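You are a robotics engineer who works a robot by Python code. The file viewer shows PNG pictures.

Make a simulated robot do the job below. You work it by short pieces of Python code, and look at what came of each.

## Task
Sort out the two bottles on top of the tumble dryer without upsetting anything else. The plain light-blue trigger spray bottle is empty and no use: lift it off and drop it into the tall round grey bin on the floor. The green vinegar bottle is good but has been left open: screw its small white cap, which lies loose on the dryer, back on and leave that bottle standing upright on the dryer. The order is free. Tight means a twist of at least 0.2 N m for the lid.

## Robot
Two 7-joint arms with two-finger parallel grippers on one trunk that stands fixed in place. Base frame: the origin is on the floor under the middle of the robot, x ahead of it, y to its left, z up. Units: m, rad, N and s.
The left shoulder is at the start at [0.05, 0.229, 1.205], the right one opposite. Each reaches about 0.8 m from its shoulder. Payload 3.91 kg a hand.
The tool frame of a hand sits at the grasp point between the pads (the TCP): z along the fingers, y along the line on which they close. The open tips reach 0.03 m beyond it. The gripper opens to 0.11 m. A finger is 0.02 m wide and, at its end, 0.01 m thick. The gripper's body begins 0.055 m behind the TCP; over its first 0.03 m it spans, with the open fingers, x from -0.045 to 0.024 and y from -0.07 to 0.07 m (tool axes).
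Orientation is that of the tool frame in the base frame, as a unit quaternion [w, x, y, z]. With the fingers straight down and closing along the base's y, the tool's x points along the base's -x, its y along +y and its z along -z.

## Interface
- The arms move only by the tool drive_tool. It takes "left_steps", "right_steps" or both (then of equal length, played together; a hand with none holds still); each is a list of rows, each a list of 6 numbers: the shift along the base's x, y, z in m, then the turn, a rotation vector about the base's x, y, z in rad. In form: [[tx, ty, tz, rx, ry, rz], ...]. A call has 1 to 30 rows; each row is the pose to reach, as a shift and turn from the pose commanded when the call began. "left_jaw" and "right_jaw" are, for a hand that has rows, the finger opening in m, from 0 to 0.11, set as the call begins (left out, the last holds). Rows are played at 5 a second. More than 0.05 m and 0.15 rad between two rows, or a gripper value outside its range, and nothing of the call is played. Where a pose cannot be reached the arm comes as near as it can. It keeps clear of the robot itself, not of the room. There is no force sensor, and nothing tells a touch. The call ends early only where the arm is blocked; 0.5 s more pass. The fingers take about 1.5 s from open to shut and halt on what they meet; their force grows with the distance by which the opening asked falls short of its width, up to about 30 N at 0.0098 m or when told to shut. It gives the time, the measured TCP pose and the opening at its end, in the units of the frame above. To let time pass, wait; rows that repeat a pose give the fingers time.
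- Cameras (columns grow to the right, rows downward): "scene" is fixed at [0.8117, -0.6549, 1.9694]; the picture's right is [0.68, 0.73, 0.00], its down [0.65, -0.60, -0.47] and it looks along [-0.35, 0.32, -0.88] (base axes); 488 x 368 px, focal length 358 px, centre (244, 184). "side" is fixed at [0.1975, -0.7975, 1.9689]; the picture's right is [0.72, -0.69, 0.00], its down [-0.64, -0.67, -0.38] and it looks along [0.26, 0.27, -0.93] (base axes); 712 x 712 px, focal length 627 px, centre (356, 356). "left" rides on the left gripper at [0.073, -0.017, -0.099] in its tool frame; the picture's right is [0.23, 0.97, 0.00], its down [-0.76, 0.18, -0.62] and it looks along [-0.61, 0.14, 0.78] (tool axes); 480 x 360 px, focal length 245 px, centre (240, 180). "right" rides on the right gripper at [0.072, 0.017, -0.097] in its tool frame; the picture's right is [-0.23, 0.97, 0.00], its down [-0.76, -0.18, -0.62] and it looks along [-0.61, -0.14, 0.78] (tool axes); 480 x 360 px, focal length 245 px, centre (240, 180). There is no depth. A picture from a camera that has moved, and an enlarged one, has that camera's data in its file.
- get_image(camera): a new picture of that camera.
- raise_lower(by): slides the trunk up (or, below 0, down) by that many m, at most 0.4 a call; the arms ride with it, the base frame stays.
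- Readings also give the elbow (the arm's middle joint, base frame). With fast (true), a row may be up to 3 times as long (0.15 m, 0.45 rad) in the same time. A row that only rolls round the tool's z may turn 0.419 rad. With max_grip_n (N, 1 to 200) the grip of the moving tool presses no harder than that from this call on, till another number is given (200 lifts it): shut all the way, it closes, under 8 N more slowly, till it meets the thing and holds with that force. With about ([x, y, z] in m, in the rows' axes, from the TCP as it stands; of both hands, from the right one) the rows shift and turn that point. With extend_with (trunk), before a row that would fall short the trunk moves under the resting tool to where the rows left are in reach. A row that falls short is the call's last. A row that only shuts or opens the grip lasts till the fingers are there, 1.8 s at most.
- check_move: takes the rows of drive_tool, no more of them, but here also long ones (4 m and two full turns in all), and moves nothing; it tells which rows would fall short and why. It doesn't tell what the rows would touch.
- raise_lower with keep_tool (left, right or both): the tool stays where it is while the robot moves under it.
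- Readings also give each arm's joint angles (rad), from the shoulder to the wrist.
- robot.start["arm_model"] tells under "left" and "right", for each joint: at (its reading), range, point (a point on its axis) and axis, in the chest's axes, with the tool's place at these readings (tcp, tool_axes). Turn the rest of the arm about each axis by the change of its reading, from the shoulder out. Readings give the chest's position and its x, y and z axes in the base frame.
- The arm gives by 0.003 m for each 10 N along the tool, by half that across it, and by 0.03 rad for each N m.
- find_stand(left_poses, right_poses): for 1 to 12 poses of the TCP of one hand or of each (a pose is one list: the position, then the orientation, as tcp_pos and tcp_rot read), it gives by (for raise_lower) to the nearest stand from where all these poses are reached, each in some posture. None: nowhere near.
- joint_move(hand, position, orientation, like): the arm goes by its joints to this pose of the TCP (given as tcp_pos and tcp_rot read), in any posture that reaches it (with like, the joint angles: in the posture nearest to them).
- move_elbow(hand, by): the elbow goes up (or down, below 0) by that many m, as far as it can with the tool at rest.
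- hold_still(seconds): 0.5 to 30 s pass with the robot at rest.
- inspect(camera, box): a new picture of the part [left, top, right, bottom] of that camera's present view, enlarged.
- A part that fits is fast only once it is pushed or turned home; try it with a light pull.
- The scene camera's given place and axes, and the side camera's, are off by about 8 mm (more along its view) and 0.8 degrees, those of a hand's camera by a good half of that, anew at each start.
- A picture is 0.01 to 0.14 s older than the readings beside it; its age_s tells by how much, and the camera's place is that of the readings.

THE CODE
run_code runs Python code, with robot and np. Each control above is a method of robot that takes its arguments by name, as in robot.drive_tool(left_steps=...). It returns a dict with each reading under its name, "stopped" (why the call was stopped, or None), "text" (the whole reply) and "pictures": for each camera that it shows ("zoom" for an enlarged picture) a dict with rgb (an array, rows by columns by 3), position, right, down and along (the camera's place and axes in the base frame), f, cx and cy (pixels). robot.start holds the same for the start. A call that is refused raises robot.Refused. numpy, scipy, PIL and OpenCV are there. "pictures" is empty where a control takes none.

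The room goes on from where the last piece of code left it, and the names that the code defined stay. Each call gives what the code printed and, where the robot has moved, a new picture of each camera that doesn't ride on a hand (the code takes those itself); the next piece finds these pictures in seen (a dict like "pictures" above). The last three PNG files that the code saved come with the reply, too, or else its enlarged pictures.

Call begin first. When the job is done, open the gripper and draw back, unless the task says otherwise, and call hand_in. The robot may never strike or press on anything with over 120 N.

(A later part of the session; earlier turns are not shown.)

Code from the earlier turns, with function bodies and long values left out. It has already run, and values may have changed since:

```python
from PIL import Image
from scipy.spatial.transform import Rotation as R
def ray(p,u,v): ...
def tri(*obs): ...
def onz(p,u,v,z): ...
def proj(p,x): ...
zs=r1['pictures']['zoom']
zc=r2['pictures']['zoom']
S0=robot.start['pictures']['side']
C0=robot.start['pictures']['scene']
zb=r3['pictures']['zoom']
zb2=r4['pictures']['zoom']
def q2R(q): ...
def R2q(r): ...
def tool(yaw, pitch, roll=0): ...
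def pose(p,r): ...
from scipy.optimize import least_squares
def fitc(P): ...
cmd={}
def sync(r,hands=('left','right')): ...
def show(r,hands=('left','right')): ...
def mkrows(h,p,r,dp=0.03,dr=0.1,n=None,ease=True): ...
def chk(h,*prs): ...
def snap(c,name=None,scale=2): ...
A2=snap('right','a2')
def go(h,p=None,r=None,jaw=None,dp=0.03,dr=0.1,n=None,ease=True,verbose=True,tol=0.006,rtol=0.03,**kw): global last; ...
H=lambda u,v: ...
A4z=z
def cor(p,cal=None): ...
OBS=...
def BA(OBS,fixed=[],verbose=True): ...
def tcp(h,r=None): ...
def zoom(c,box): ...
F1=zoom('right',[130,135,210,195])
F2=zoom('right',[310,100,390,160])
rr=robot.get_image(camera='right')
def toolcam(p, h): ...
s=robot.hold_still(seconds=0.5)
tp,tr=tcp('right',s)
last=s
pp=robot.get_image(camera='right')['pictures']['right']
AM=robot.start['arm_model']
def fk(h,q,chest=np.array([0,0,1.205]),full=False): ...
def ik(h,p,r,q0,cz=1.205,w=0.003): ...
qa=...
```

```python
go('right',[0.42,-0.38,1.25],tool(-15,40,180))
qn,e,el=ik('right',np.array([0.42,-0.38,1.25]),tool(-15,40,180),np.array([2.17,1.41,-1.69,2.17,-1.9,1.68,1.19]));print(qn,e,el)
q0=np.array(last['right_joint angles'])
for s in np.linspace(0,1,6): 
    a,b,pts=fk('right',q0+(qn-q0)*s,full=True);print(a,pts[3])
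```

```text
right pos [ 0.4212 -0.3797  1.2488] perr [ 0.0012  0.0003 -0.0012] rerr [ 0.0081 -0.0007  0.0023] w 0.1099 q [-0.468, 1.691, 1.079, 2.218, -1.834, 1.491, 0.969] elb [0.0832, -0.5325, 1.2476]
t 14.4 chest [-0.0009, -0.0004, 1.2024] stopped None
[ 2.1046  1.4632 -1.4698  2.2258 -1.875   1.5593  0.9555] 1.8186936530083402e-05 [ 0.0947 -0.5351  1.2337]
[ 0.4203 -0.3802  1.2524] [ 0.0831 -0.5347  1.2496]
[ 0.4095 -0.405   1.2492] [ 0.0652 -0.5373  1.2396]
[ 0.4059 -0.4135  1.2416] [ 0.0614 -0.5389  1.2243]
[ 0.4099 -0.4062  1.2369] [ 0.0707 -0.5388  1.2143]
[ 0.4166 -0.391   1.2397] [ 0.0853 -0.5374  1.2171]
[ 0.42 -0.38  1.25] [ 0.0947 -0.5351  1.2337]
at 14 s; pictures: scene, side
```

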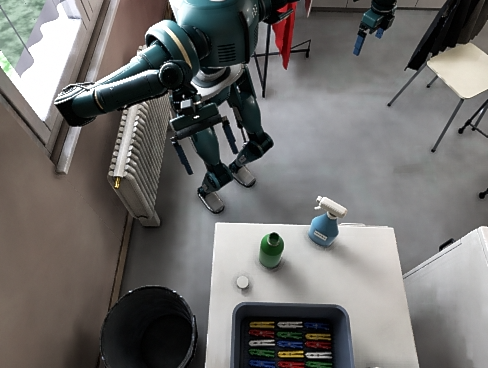

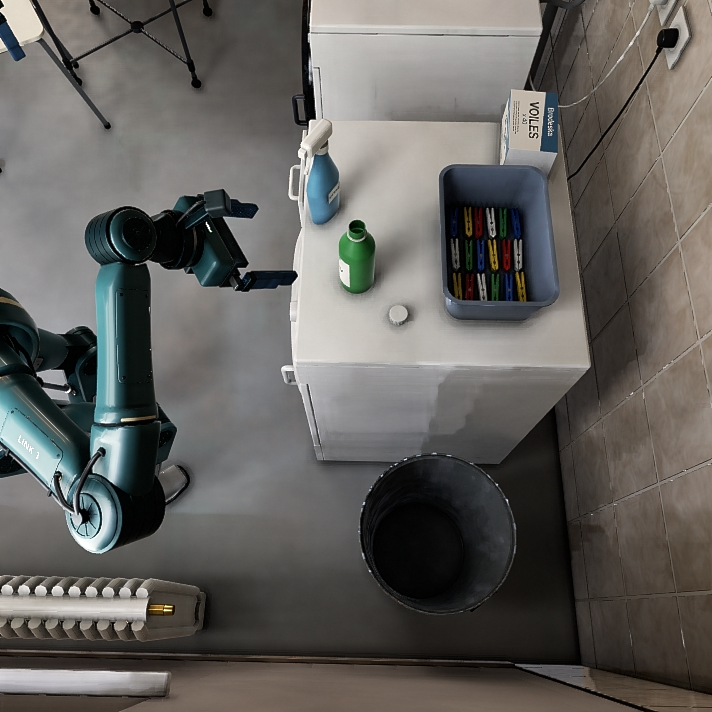

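```python
def jm(h,p,r,like):
    global last
    last=robot.joint_move(hand=h,position=[float(a) for a in p],orientation=R2q(r),like=[float(a) for a in like])
    cmd[h]=(np.array(p,float),r);show(last,(h,));return last
_snap=snap
def snap(c,name=None,scale=2):
    p=_snap(c,name,scale);p['cam']=c;return p
jm('right',[0.42,-0.38,1.25],tool(-15,40,180),qn)
B1=snap('right','b1')
Rg=tool(12,50,180);Gp=np.array([0.700,-0.187,1.070]);az=Rg.apply([0,0,1])
chk('right',(Gp-0.13*az,Rg),(Gp,Rg))
go('right',Gp-0.13*az,Rg)
B2=snap('right','b2')
tp,tr=tcp('right');print(tr.inv().apply(B2['position']-tp))
```

```text
right pos [ 0.4189 -0.3794  1.2505] perr [-0.0011  0.0006  0.0005] rerr [0.0048 0.0016 0.0005] w 0.1099 q [0.925, 1.339, -0.255, 2.267, -2.011, 1.714, 0.895] elb [0.1211, -0.5307, 1.1979]
t 19.5 chest [-0.0003, 0.0006, 1.2269] stopped None
every row is in reach
right pos [ 0.6169 -0.2048  1.1698] perr [-0.0014 -0.0004  0.0002] rerr [ 0.0031  0.0009 -0.0015] w 0.1099 q [1.227, 0.588, -0.745, 1.581, -2.257, 1.555, 0.454] elb [0.3033, -0.3905, 1.151]
t 22.7 chest [-0.0002, 0.0006, 1.2269] stopped None
[ 0.0736  0.0158 -0.0968]
at 23 s; pictures: scene, side, b1.png, b2.png
```

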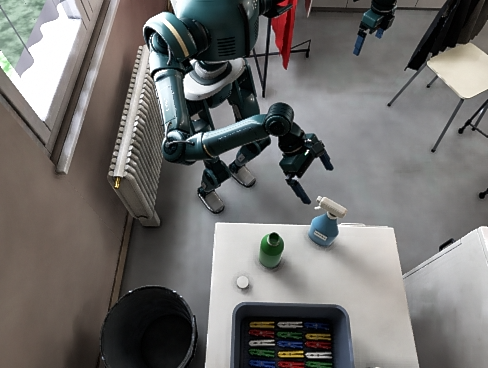

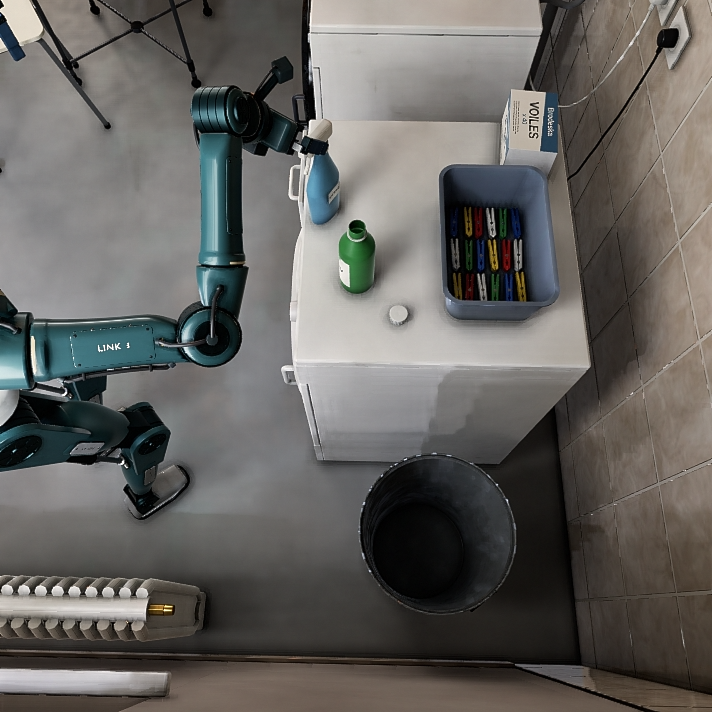

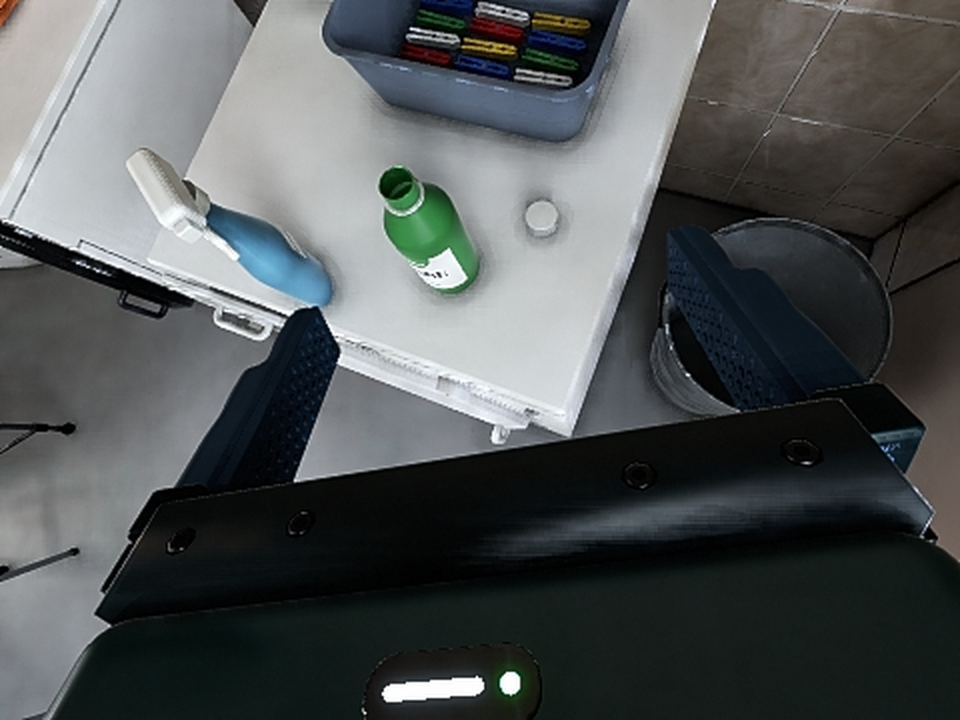

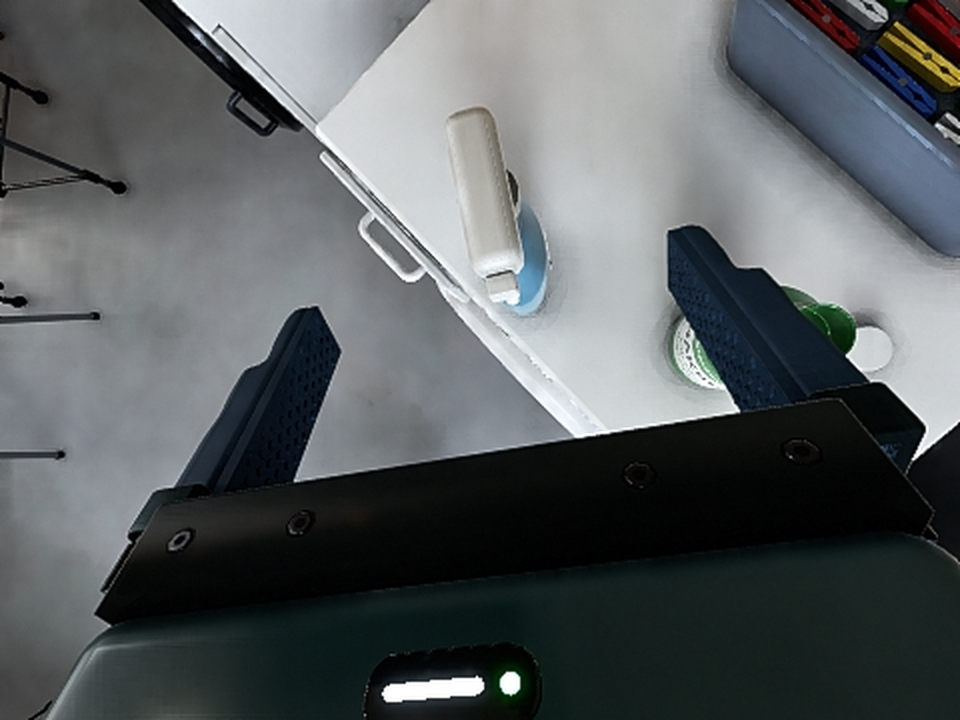

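```python
print('cam vs cmd',cmd['right'][1].inv().apply(B2['position']-cmd['right'][0]))
OBS['mouth']+=[(B1,*H(396,183))];OBS['cap']+=[(B1,*H(542,215))]
OBS['nozzle']+=[(B1,*H(187,231)),(B2,*H(503,292))];OBS['trig']+=[(B1,*H(236,257))];OBS['hback']+=[(B1,*H(139,155)),(B2,*H(469,115))]
OBS['corner']+=[(B1,*H(571,433))];OBS['cornerfar']+=[(B1,*H(147,260)),(B2,*H(316,129))]
def nomcam(p,h):
    q=dict(p)
    if h=='right':
        q['position']=np.array([0.072,0.017,-0.097]);q['right']=np.array([-0.2275,0.9738,0.0]);q['along']=np.array([-0.608,-0.142,0.781])
    else:
        q['position']=np.array([0.073,-0.017,-0.099]);q['right']=np.array([0.2275,0.9738,0.0]);q['along']=np.array([-0.608,0.142,0.781])
    q['down']=np.cross(q['along'],q['right']);return q
FIX=[(nomcam(F1,'right'),[0.01,-0.055,0.03],172,107,10),(nomcam(F1,'right'),[-0.01,-0.055,0.03],243,244,10),
     (nomcam(F2,'right'),[0.01,0.055,0.03],142,91,10),(nomcam(F2,'right'),[-0.01,0.055,0.03],143,262,10)]
P=BA(OBS,FIX)
for uv in [(469,115),(496,262),(482,190)]: print(onz(cor(B2),*H(*uv),1.088))
```

```text
cam vs cmd [ 0.0727  0.0163 -0.0978]
{'right': array([-0.0017, -0.0009, -0.0109,  0.0012, -0.0088,  0.0029]), 'left': array([-0.,  0.,  0., -0., -0.,  0.]), 'scene': array([ 0.006 , -0.0023, -0.0049, -0.0002,  0.0134,  0.0031]), 'side': array([ 0.0023,  0.0032, -0.0008, -0.0003,  0.0027, -0.0018])}
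mouth [ 0.636  -0.3525  1.0339] [[0.3, 1.4], [-0.2, -0.1], [-0.5, -0.4], [0.1, 0.4], [0.2, 0.1], [0.0, -0.3], [-0.2, -0.6]]
cap [ 0.6363 -0.4696  0.8623] [[-0.0, -1.2], [-0.1, 0.1], [1.0, 0.4], [0.0, -0.0], [-0.1, 0.1], [-0.8, 0.2]]
corner [ 0.4255 -0.4     0.8394] [[0.9, -2.5], [0.3, -4.8], [-1.2, 1.2], [5.0, -2.6], [-1.5, 1.1], [-4.6, -21.5]]
cornerfar [0.8506 0.0273 0.8375] [[-0.9, 1.4], [-0.4, 1.1], [-0.1, -0.8], [-5.2, 8.3], [-0.9, 0.2], [0.7, -0.3]]
cornerback [ 0.8308 -0.8013  0.8373] [[2.2, -0.3], [-0.5, 0.7]]
nozzle [ 0.6488 -0.1966  1.0749] [[0.8, -0.5], [-0.4, -1.1], [1.2, 0.6], [1.5, -3.1], [3.1, 3.0], [0.9, 0.4]]
trig [ 0.6543 -0.1957  1.0204] [[0.3, 0.5], [0.7, 0.3], [-0.5, 0.0], [0.3, 0.2], [-0.8, -0.7]]
hback [ 0.7272 -0.1797  1.0869] [[-0.6, -1.1], [-0.2, 0.8], [0.8, -0.5], [-0.9, 0.2], [-3.7, -0.4], [0.3, -0.2]]
fix None [[-2.4, -5.1], [1.9, 0.8], [-3.4, -4.3], [-3.4, 0.6]]
[ 0.7264 -0.1797  1.088 ]
[ 0.6605 -0.1937  1.088 ]
[ 0.6926 -0.1865  1.088 ]
at 23 s; pictures: none, as the robot has not moved
```

```python
Gp=np.array([0.695,-0.186,1.075])
go('right',Gp,Rg,jaw=0.08,dp=0.02)
B3=snap('right','b3')
z=zoom('scene',[270,160,380,260])
```

```text
right pos [ 0.6941 -0.1847  1.074 ] perr [-0.0009  0.0013 -0.001 ] rerr [-0.0006  0.0005 -0.0029] w 0.0801 q [1.176, 0.426, -0.84, 1.203, -2.36, 1.255, 0.33] elb [0.3207, -0.3442, 1.1271]
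t 25.0 chest [-0.0002, 0.0007, 1.2269] stopped None
at 25 s; pictures: scene, side, b3.png
```

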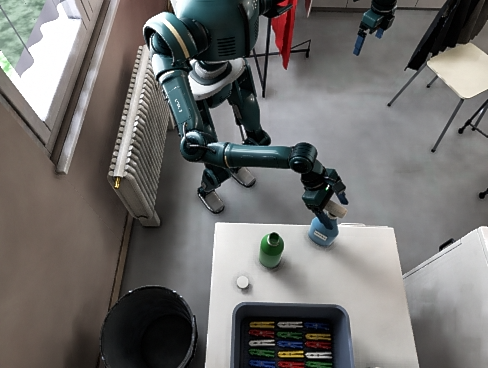

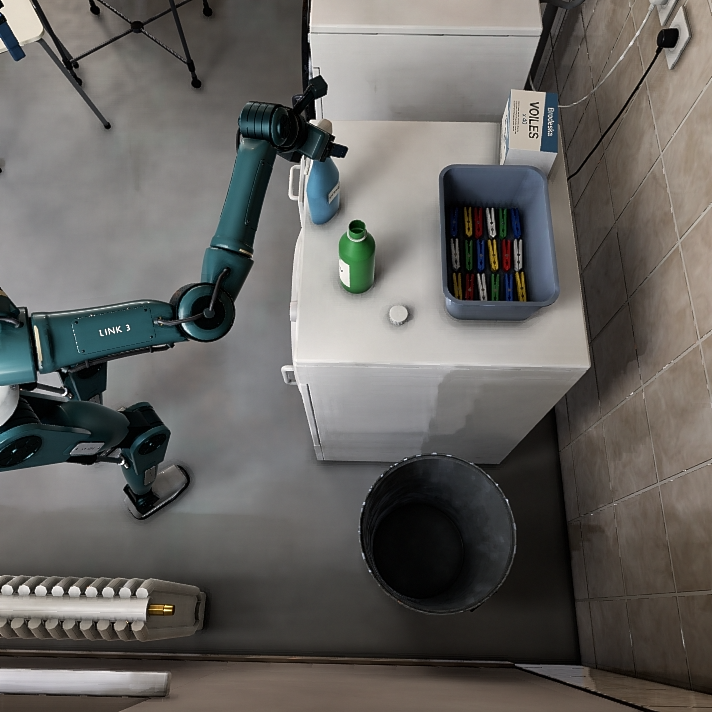

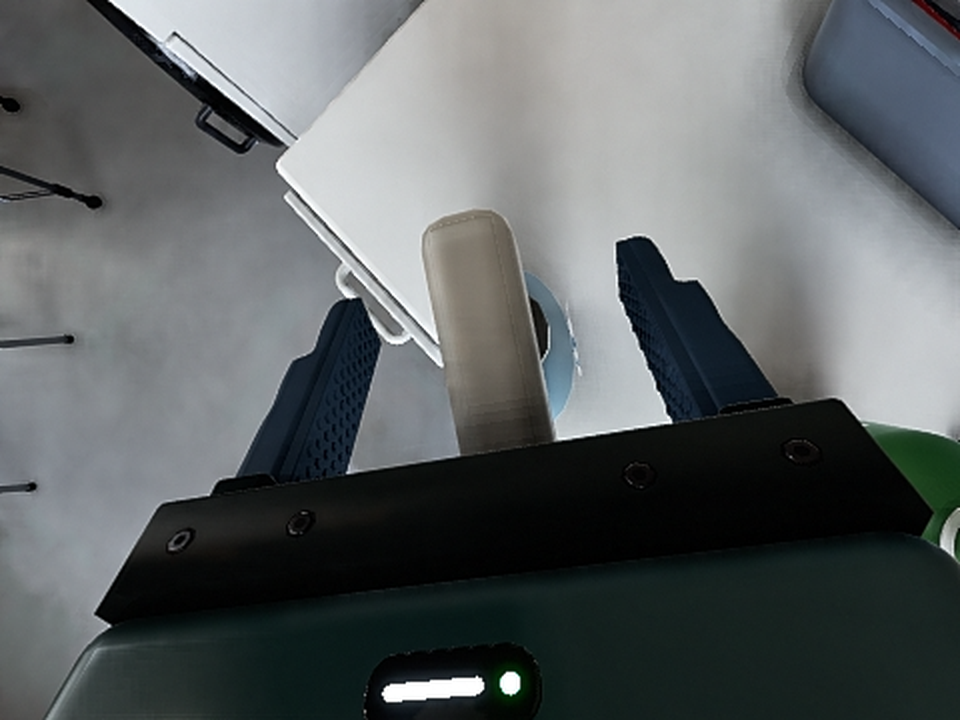

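```python
def grip(h,w,n=None,rows=3,**kw):
    global last
    a={h+'_steps':[[0]*6]*rows,h+'_jaw':w}
    if n is not None:a['max_grip_n']=n
    last=robot.drive_tool(**a,**kw);show(last,(h,));return last
grip('right',0.0,20,rows=6)
go('right',Gp+[0,0,0.04],dp=0.015)
B4=snap('right','b4')
z=zoom('scene',[270,140,390,260]);Image.fromarray(z['rgb']).save('z.png')
```

```text
right pos [ 0.6944 -0.1849  1.0745] perr [-0.0006  0.0011 -0.0005] rerr [ 0.0012  0.0007 -0.0022] w 0.0307 q [1.176, 0.426, -0.84, 1.201, -2.36, 1.253, 0.33] elb [0.3232, -0.3438, 1.1293]
t 28.2 chest [-0.0002, 0.0006, 1.2269] stopped None
right pos [ 0.6958 -0.186   1.1149] perr [ 0.0008  0.     -0.0001] rerr [-0.0006  0.0005 -0.0029] w 0.0307 q [1.251, 0.419, -0.827, 1.194, -2.33, 1.325, 0.321] elb [0.3304, -0.3421, 1.149]
t 29.5 chest [-0.0001, 0.0006, 1.2269] stopped None
at 30 s; pictures: scene, side, b4.png, z.png
```

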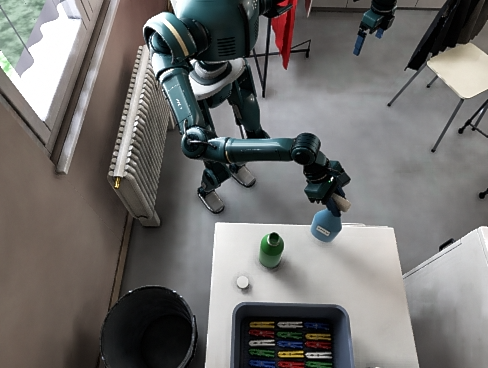

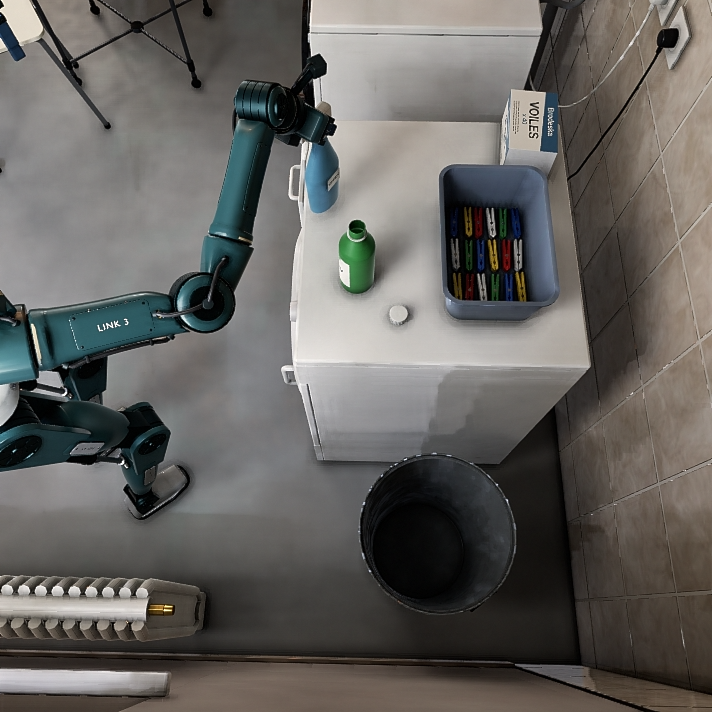

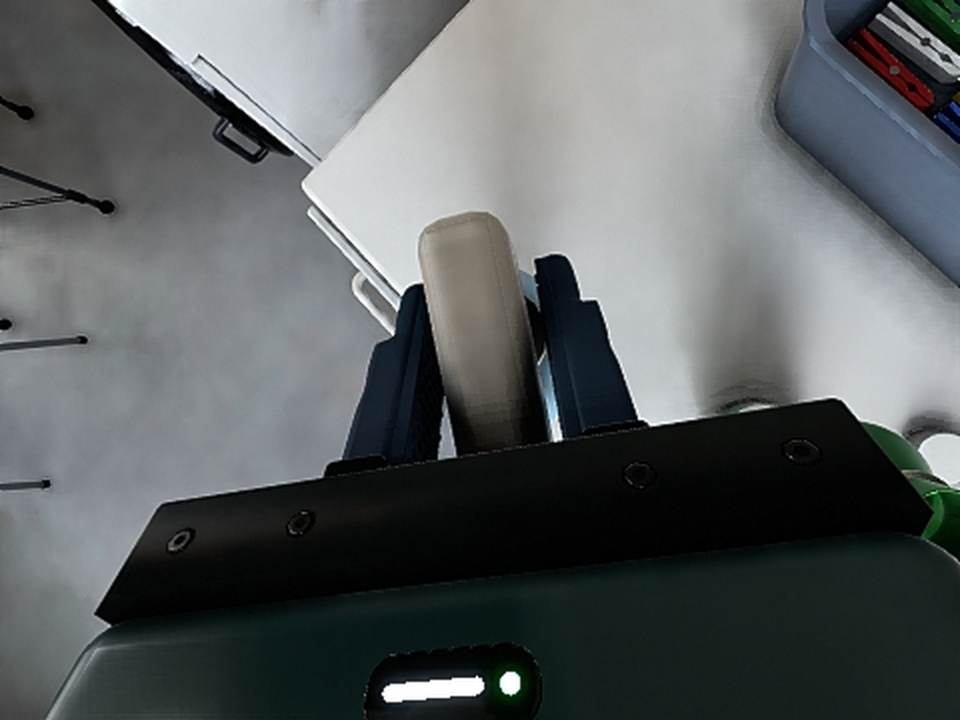

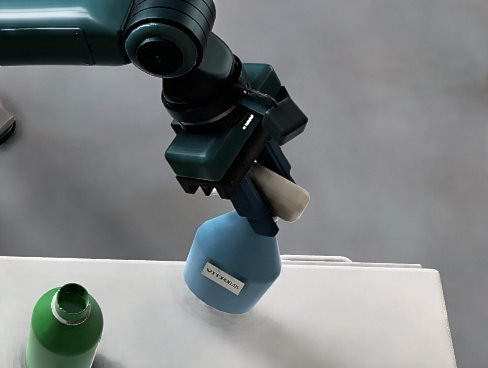

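```python
for z_ in (0.4,0.45,0.5):
    print(z_,fitc([onz(cor(zb),u,v,z_) for u,v in [(67,360),(330,82),(628,380),(350,658),(130,180),(560,190),(545,585),(150,575)]]),
      fitc([onz(cor(zb2),u,v,z_) for u,v in [(53,260),(245,64),(406,230),(365,365),(100,143),(360,115)]]))
W=[([0.50,-0.22,1.16],tool(0,50,180)),([0.42,-0.45,1.16],tool(-30,50,180)),([0.44,-0.76,1.12],tool(-55,48,180))]
chk('right',*W)
for p,r in W: go('right',p,r,dp=0.025,dr=0.08)
B5=snap('right','b5')
```

```text
0.4 (array([ 0.4705, -0.8092]), np.float64(0.19129730731709857)) (array([ 0.4516, -0.821 ]), np.float64(0.19490434258241024))
0.45 (array([ 0.4618, -0.8089]), np.float64(0.18519899961310146)) (array([ 0.4632, -0.8156]), np.float64(0.18871591893459924))
0.5 (array([ 0.4531, -0.8087]), np.float64(0.17910069190909547)) (array([ 0.4748, -0.8102]), np.float64(0.18252749528678439))
every row is in reach
right pos [ 0.499  -0.2198  1.162 ] perr [-0.001   0.0002  0.002 ] rerr [0.0017 0.004  0.007 ] w 0.0307 q [1.11, 0.794, -0.721, 2.103, -2.253, 1.784, 0.892] elb [0.2574, -0.4419, 1.1441]
t 32.5 chest [-0.0008, -0.0, 1.2284] stopped None
right pos [ 0.4202 -0.4504  1.1607] perr [ 0.0002 -0.0004  0.0007] rerr [0.0029 0.0028 0.0036] w 0.0307 q [0.717, 1.607, -0.449, 2.176, -2.014, 1.457, 1.096] elb [0.0629, -0.5377, 1.2429]
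t 35.8 chest [-0.0008, -0.0, 1.2283] stopped None
right pos [ 0.4401 -0.7593  1.1196] perr [ 0.0001  0.0007 -0.0004] rerr [ 0.0017 -0.0041 -0.0012] w 0.0307 q [0.745, 1.435, -0.476, 1.159, -2.201, 1.176, 0.651] elb [0.0978, -0.5352, 1.2027]
t 40.0 chest [-0.0006, -0.0001, 1.2283] stopped None
at 40 s; pictures: scene, side, b5.png
```

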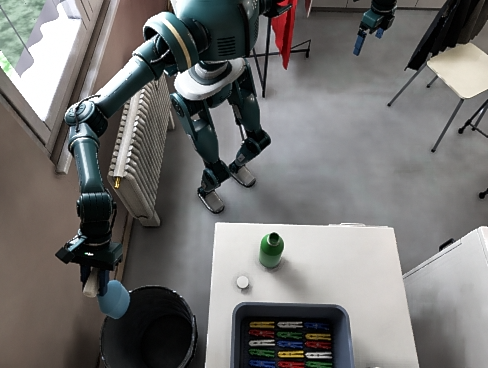

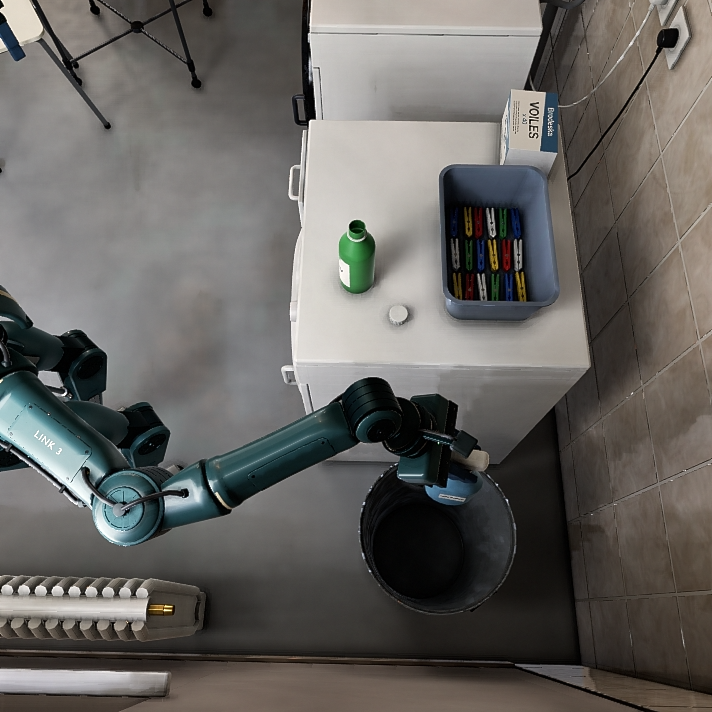

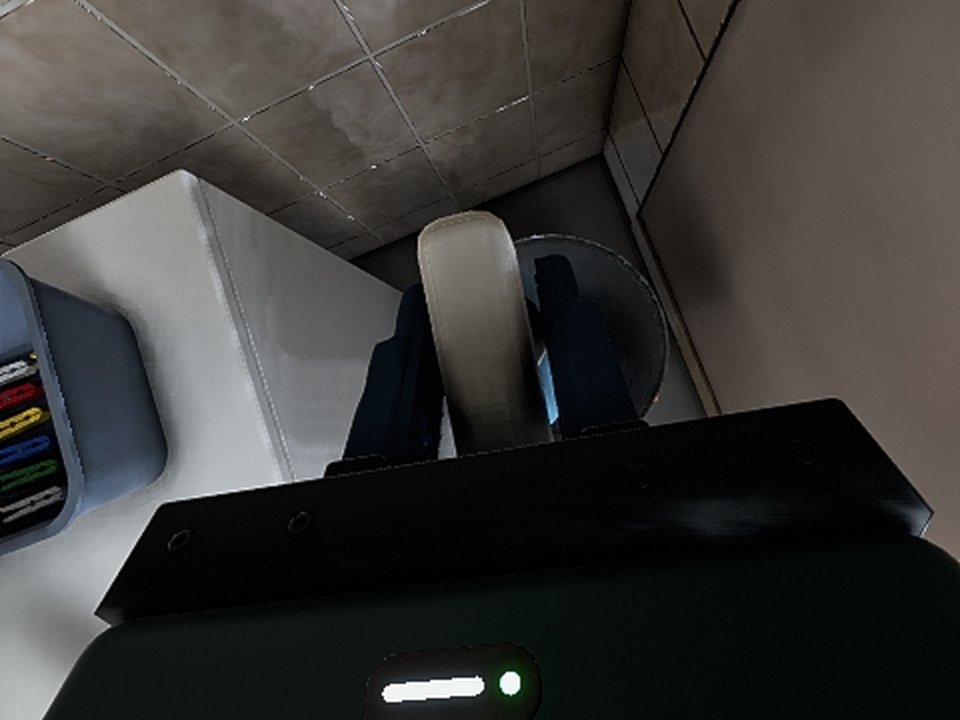

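```python
c=cor(C0);s=cor(S0)
for z_ in (0.5,0.7,0.9,1.0): print('red cloth',z_,onz(c,287,60,z_),onz(c,290,10,z_))
print('rack foot',onz(c,264,96,0),onz(c,307,60,0))
print('chair',onz(c,428,63,0.45),onz(c,466,98,0.45),onz(c,390,105,0),onz(s,107,125,0))
L1=snap('left','l1')
```

```text
red cloth 0.5 [-0.1635  0.6386  0.5   ] [-0.4529  0.9734  0.5   ]
red cloth 0.7 [-0.0306  0.4637  0.7   ] [-0.2808  0.7531  0.7   ]
red cloth 0.9 [0.1022 0.2889 0.9   ] [-0.1087  0.5329  0.9   ]
red cloth 1.0 [0.1686 0.2015 1.    ] [-0.0227  0.4227  1.    ]
rack foot [-0.3603  0.6906  0.    ] [-0.3908  1.1887 -0.    ]
chair [0.3902 1.2792 0.45  ] [0.687  1.2014 0.45  ] [0.311  1.2895 0.    ] [0.7332 1.1802 0.    ]
at 40 s; pictures: l1.png
```

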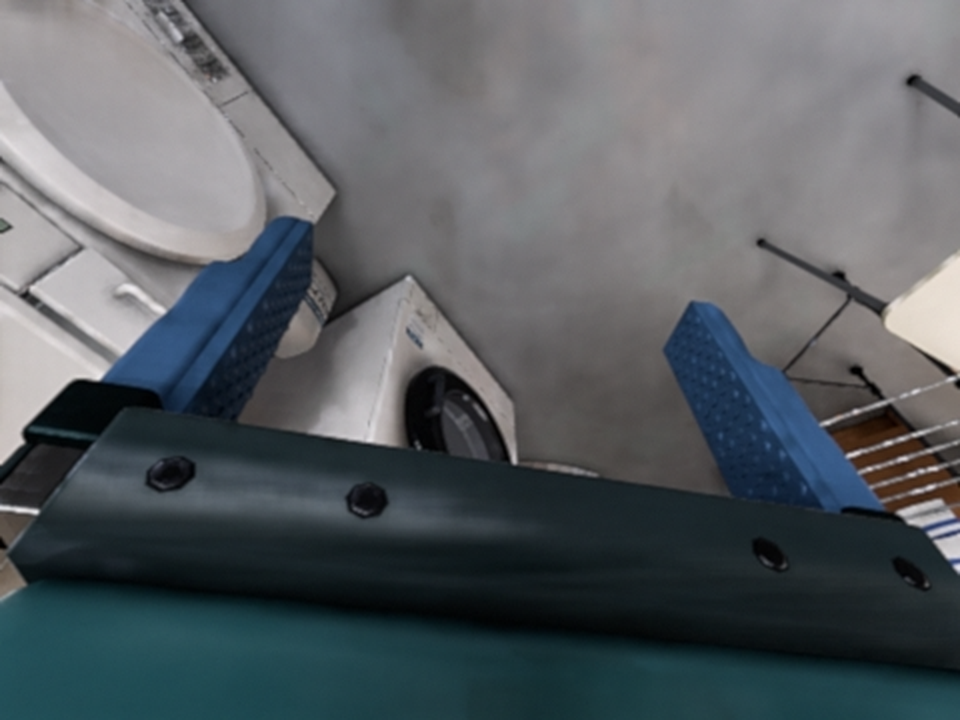

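```python
def trunk(by,**kw):
    global last
    c0=last['chest position'][2]
    last=robot.raise_lower(by=by,**kw)
    if 'keep_tool' not in kw: sync(last)
    else:
        sync(last,[h for h in('left','right') if kw['keep_tool'] not in(h,'both')])
    show(last);return last
trunk(-0.2)
```

```text
left pos [0.4001 0.3185 0.9774] perr [0. 0. 0.] rerr [0. 0. 0.] w 0.1101 q [1.618, 1.134, -1.159, 1.904, -1.393, 1.991, -2.33] elb [0.1979, 0.5015, 1.0393]
right pos [ 0.4402 -0.7603  0.9203] perr [0. 0. 0.] rerr [0. 0. 0.] w 0.0307 q [0.827, 1.445, -0.569, 1.154, -2.183, 1.171, 0.653] elb [0.0998, -0.5339, 1.005]
t 43.0 chest [0.0, 0.0001, 1.0268] stopped None
at 43 s; pictures: scene, side
```

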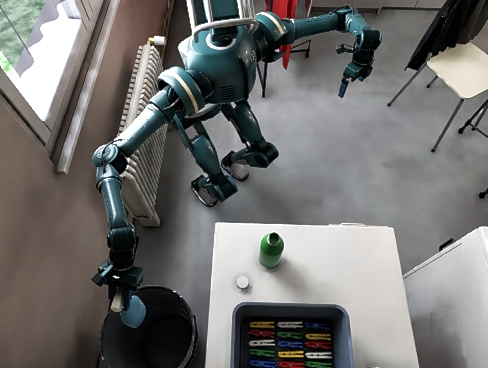

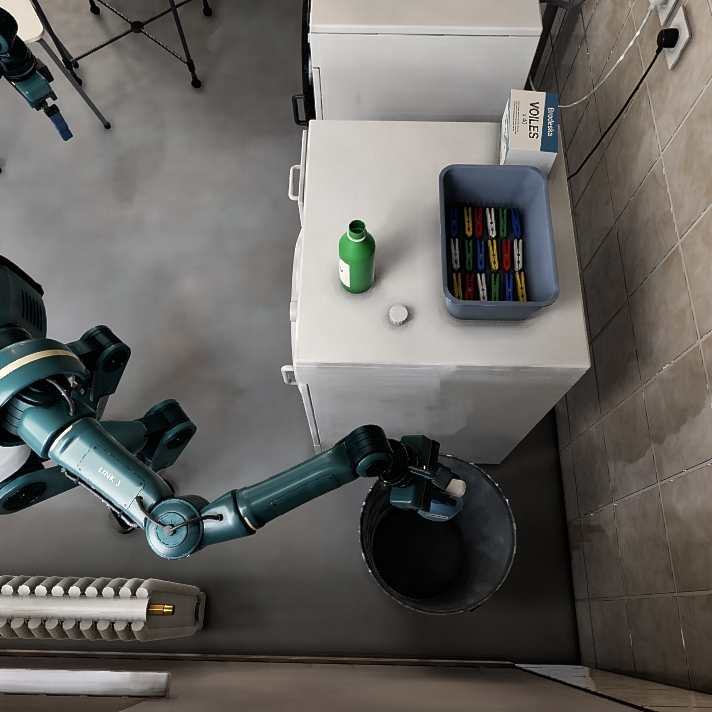

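```python
trunk(-0.13)
chk('right',([0.447,-0.787,0.72],tool(-55,48,180)),([0.447,-0.787,0.60],tool(-55,46,180)),([0.445,-0.783,0.56],tool(-55,46,180)))
```

```text
left pos [0.3996 0.3178 0.8473] perr [0. 0. 0.] rerr [0. 0. 0.] w 0.1101 q [1.614, 1.131, -1.152, 1.902, -1.393, 1.995, -2.328] elb [0.1974, 0.5018, 0.9124]
right pos [ 0.4404 -0.7599  0.7912] perr [0. 0. 0.] rerr [0. 0. 0.] w 0.0307 q [0.796, 1.443, -0.532, 1.157, -2.189, 1.175, 0.651] elb [0.0971, -0.5334, 0.8729]
t 45.2 chest [-0.0008, -0.0016, 0.8962] stopped None
every row is in reach
at 45 s; pictures: scene, side
```

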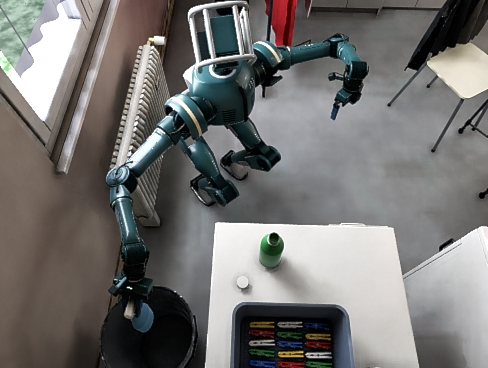

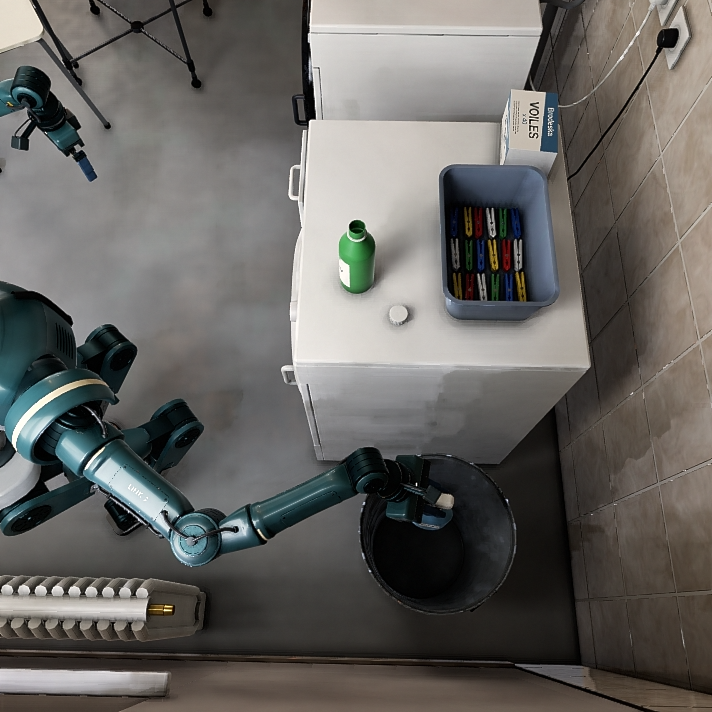

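```python
go('right',[0.447,-0.787,0.72],tool(-55,48,180),dp=0.02)
go('right',[0.445,-0.783,0.575],tool(-55,46,180),dp=0.02)
B6=snap('right','b6')
```

```text
right pos [ 0.4469 -0.7869  0.7194] perr [-0.0001  0.0001 -0.0006] rerr [-0.0025  0.0031  0.0004] w 0.0307 q [0.733, 1.347, -0.567, 0.97, -2.201, 0.99, 0.599] elb [0.1136, -0.5303, 0.8484]
t 46.9 chest [-0.0009, -0.0016, 0.8961] stopped None
right pos [ 0.4458 -0.7838  0.5728] perr [ 0.0008 -0.0008 -0.0022] rerr [-0.0005  0.0034 -0.0004] w 0.0307 q [0.552, 1.173, -0.634, 0.782, -2.283, 0.648, 0.724] elb [0.1311, -0.5107, 0.7933]
t 49.5 chest [-0.0009, -0.0015, 0.8961] stopped None
at 49 s; pictures: scene, side, b6.png
```

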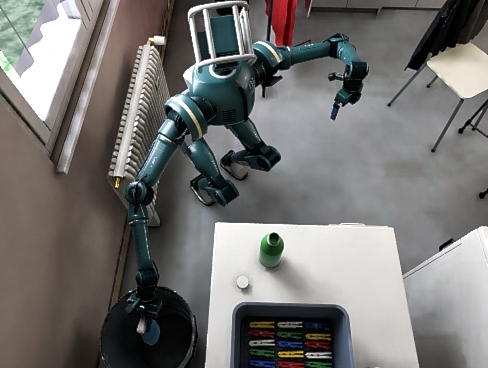

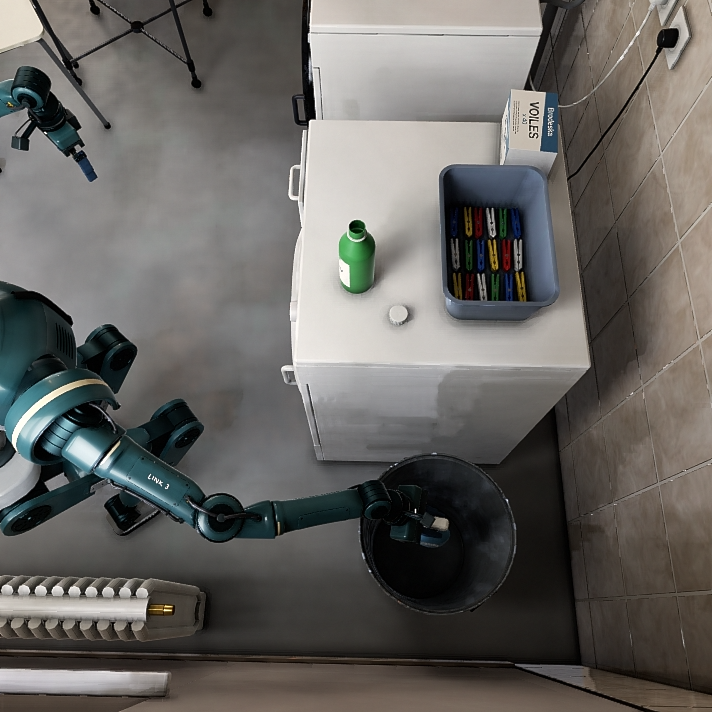

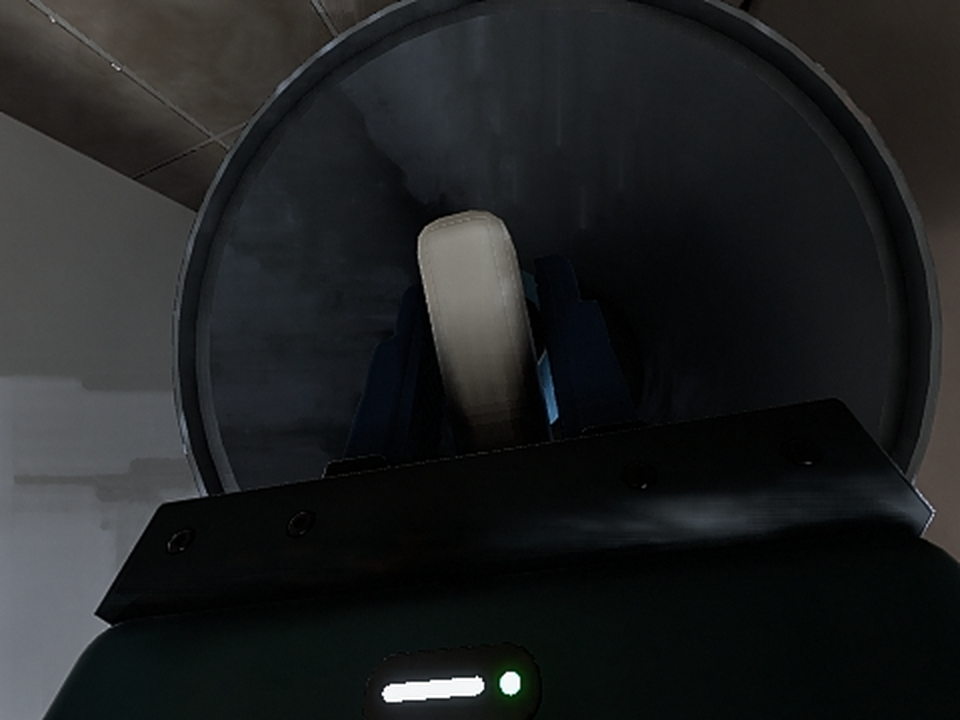

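```python
grip('right',0.11,rows=8)
last=robot.hold_still(seconds=1.0)
B7=snap('right','b7')
go('right',[0.43,-0.75,0.80],tool(-55,48,180),dp=0.03)
```

```text
right pos [ 0.4458 -0.784   0.5732] perr [ 0.0008 -0.001  -0.0018] rerr [-0.0005  0.0034 -0.0004] w 0.11 q [0.553, 1.173, -0.634, 0.78, -2.283, 0.648, 0.724] elb [0.1357, -0.5113, 0.7947]
t 52.2 chest [-0.0009, -0.0015, 0.8961] stopped None
right pos [ 0.4288 -0.7499  0.7984] perr [-0.0012  0.0001 -0.0016] rerr [-0.0067  0.0061  0.0034] w 0.11 q [0.677, 1.511, -0.464, 1.246, -2.145, 1.18, 0.698] elb [0.0825, -0.5381, 0.8859]
t 56.9 chest [-0.0009, -0.0015, 0.8961] stopped None
at 57 s; pictures: scene, side, b7.png
```

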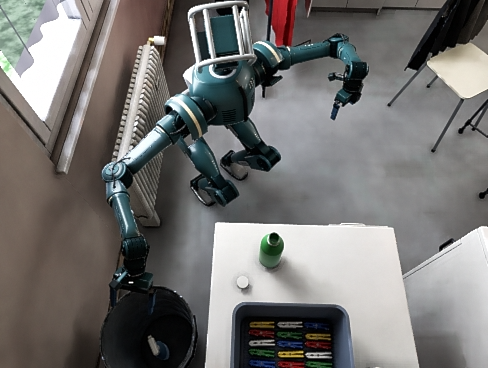

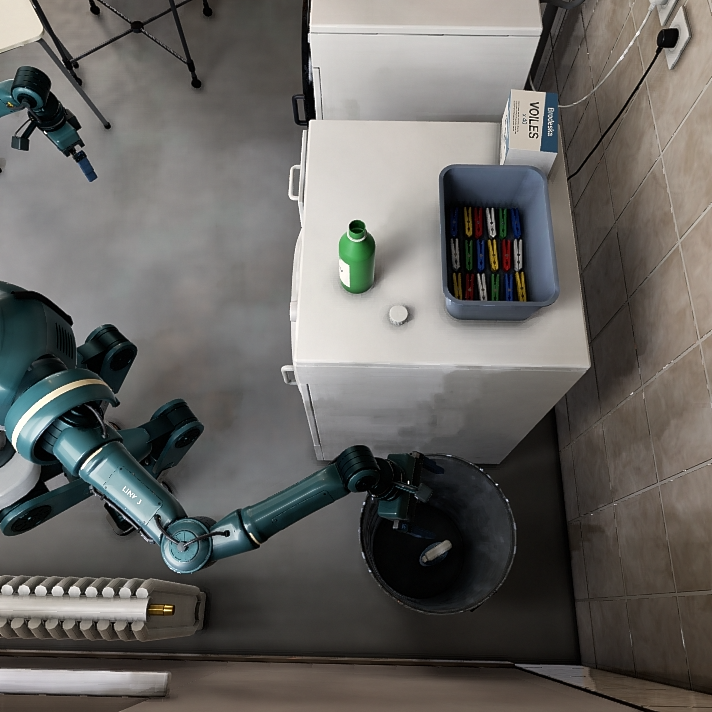

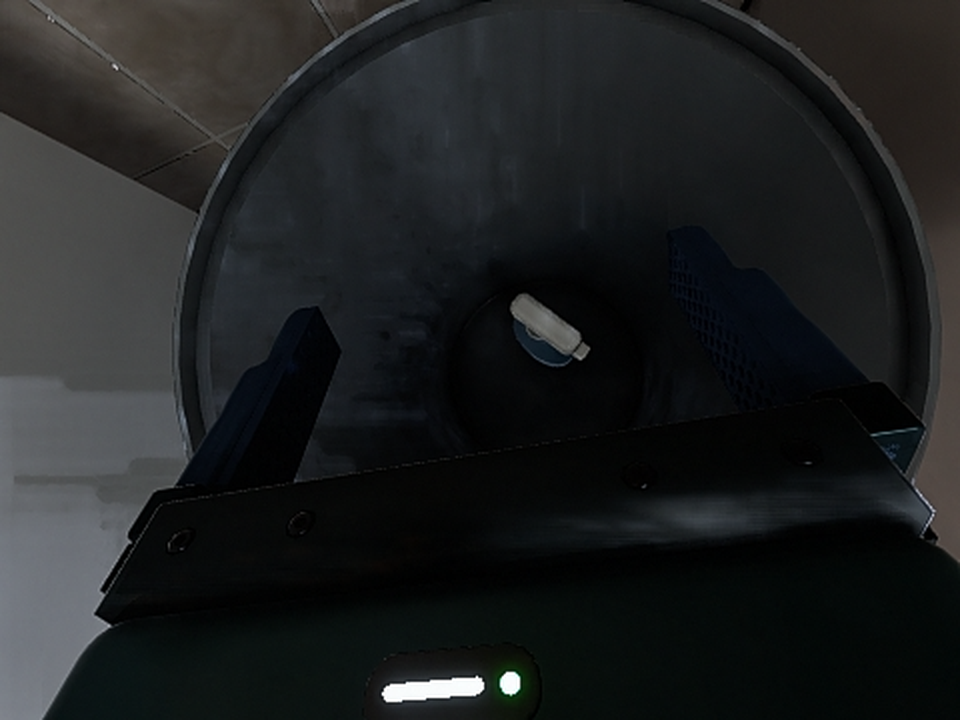

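```python
trunk(0.19)
go('right',[0.42,-0.66,1.12],tool(-45,48,180))
chk('right',([0.50,-0.47,1.05],tool(-20,45,180)),([0.57,-0.47,0.95],tool(-20,50,180)))
go('right',[0.50,-0.47,1.05],tool(-20,45,180))
C1=snap('right','c1')
```

```text
left pos [0.399  0.3188 1.0358] perr [0. 0. 0.] rerr [0. 0. 0.] w 0.1101 q [1.613, 1.131, -1.15, 1.902, -1.395, 1.997, -2.328] elb [0.1973, 0.5027, 1.0994]
right pos [ 0.4293 -0.7497  0.9876] perr [0. 0. 0.] rerr [0. 0. 0.] w 0.11 q [0.658, 1.506, -0.438, 1.244, -2.15, 1.183, 0.695] elb [0.0821, -0.538, 1.076]
t 59.7 chest [-0.0005, 0.0001, 1.0841] stopped None
right pos [ 0.4195 -0.6599  1.1207] perr [-0.0005  0.0001  0.0007] rerr [ 0.0017 -0.0017 -0.0057] w 0.11 q [0.942, 1.447, -0.258, 1.492, -2.19, 1.646, 0.553] elb [0.0966, -0.5381, 1.0778]
t 61.9 chest [-0.0006, 0.0008, 1.0865] stopped None
every row is in reach
right pos [ 0.5011 -0.4704  1.0503] perr [ 0.0011 -0.0004  0.0003] rerr [ 0.0082  0.0003 -0.0065] w 0.11 q [0.824, 1.278, -0.351, 1.885, -2.164, 1.51, 0.695] elb [0.1324, -0.5226, 1.0354]
t 64.5 chest [-0.0005, 0.0008, 1.0865] stopped None
at 65 s; pictures: scene, side, c1.png
```

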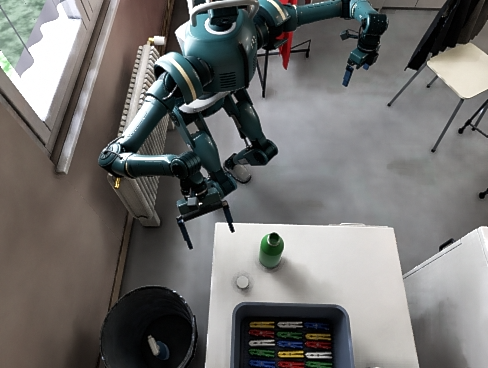

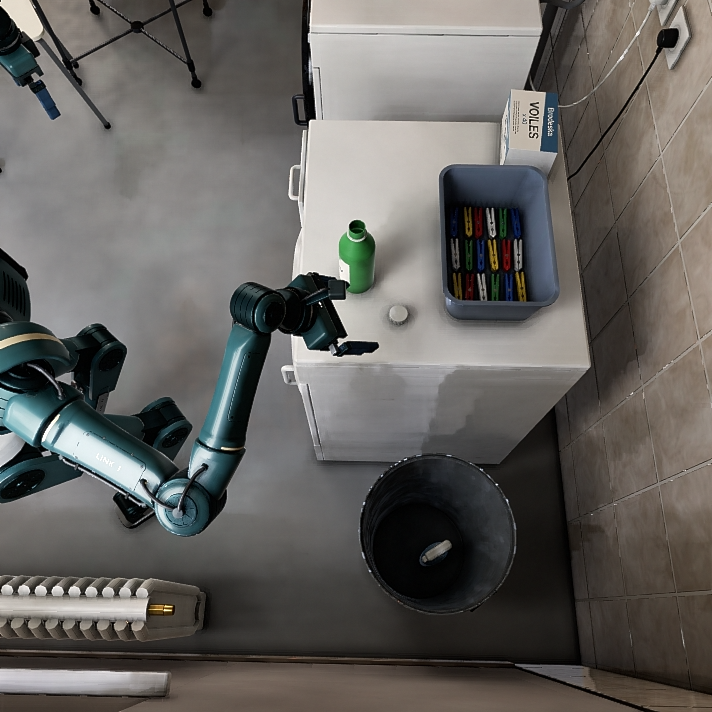

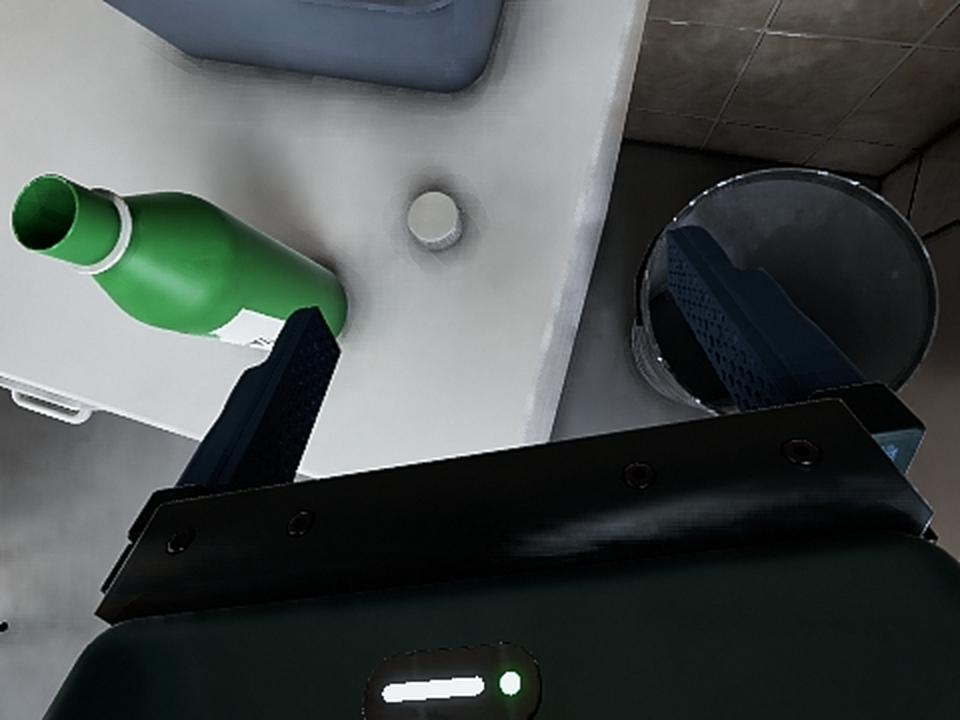

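```python
def zoomat(c,X,half=40,name=None):
    p=robot.get_image(camera=c)['pictures'][c];p['cam']=c
    u,v=proj(cor(p),X);h,w=p['rgb'].shape[:2];hy=half*h/w
    u=np.clip(u,half,w-half);v=np.clip(v,hy,h-hy)
    z=zoom(c,[round(u-half),round(v-hy),round(u+half),round(v+hy)])
    if name: Image.fromarray(z['rgb']).resize((z['rgb'].shape[1]*2,z['rgb'].shape[0]*2),Image.LANCZOS).save(name+'.png')
    return z
capX=np.array([0.636,-0.4696,0.855])
Z1=zoomat('right',capX,name='z1')
go('right',[0.53,-0.47,0.93],tool(-10,15,180),jaw=0.11)
Z2=zoomat('right',capX,name='z2')
go('right',[0.60,-0.49,0.93],tool(-22,65,180))
Z3=zoomat('right',capX,name='z3')
```

```text
right pos [ 0.5291 -0.4715  0.9311] perr [-0.0009 -0.0015  0.0011] rerr [ 0.0056  0.001  -0.0004] w 0.11 q [-0.087, 1.1, 0.08, 1.929, -2.861, 0.613, 0.874] elb [0.0595, -0.506, 0.9449]
t 67.0 chest [-0.0, -0.0005, 1.0856] stopped None
right pos [ 0.6003 -0.491   0.93  ] perr [ 0.0003 -0.001   0.    ] rerr [ 0.0045  0.0039 -0.005 ] w 0.11 q [1.049, 0.834, -0.52, 1.178, -2.351, 1.578, 0.38] elb [0.2482, -0.4536, 0.996]
t 70.2 chest [-0.0001, -0.001, 1.0871] stopped None
at 70 s; pictures: scene, side, z1.png, z2.png, z3.png
```

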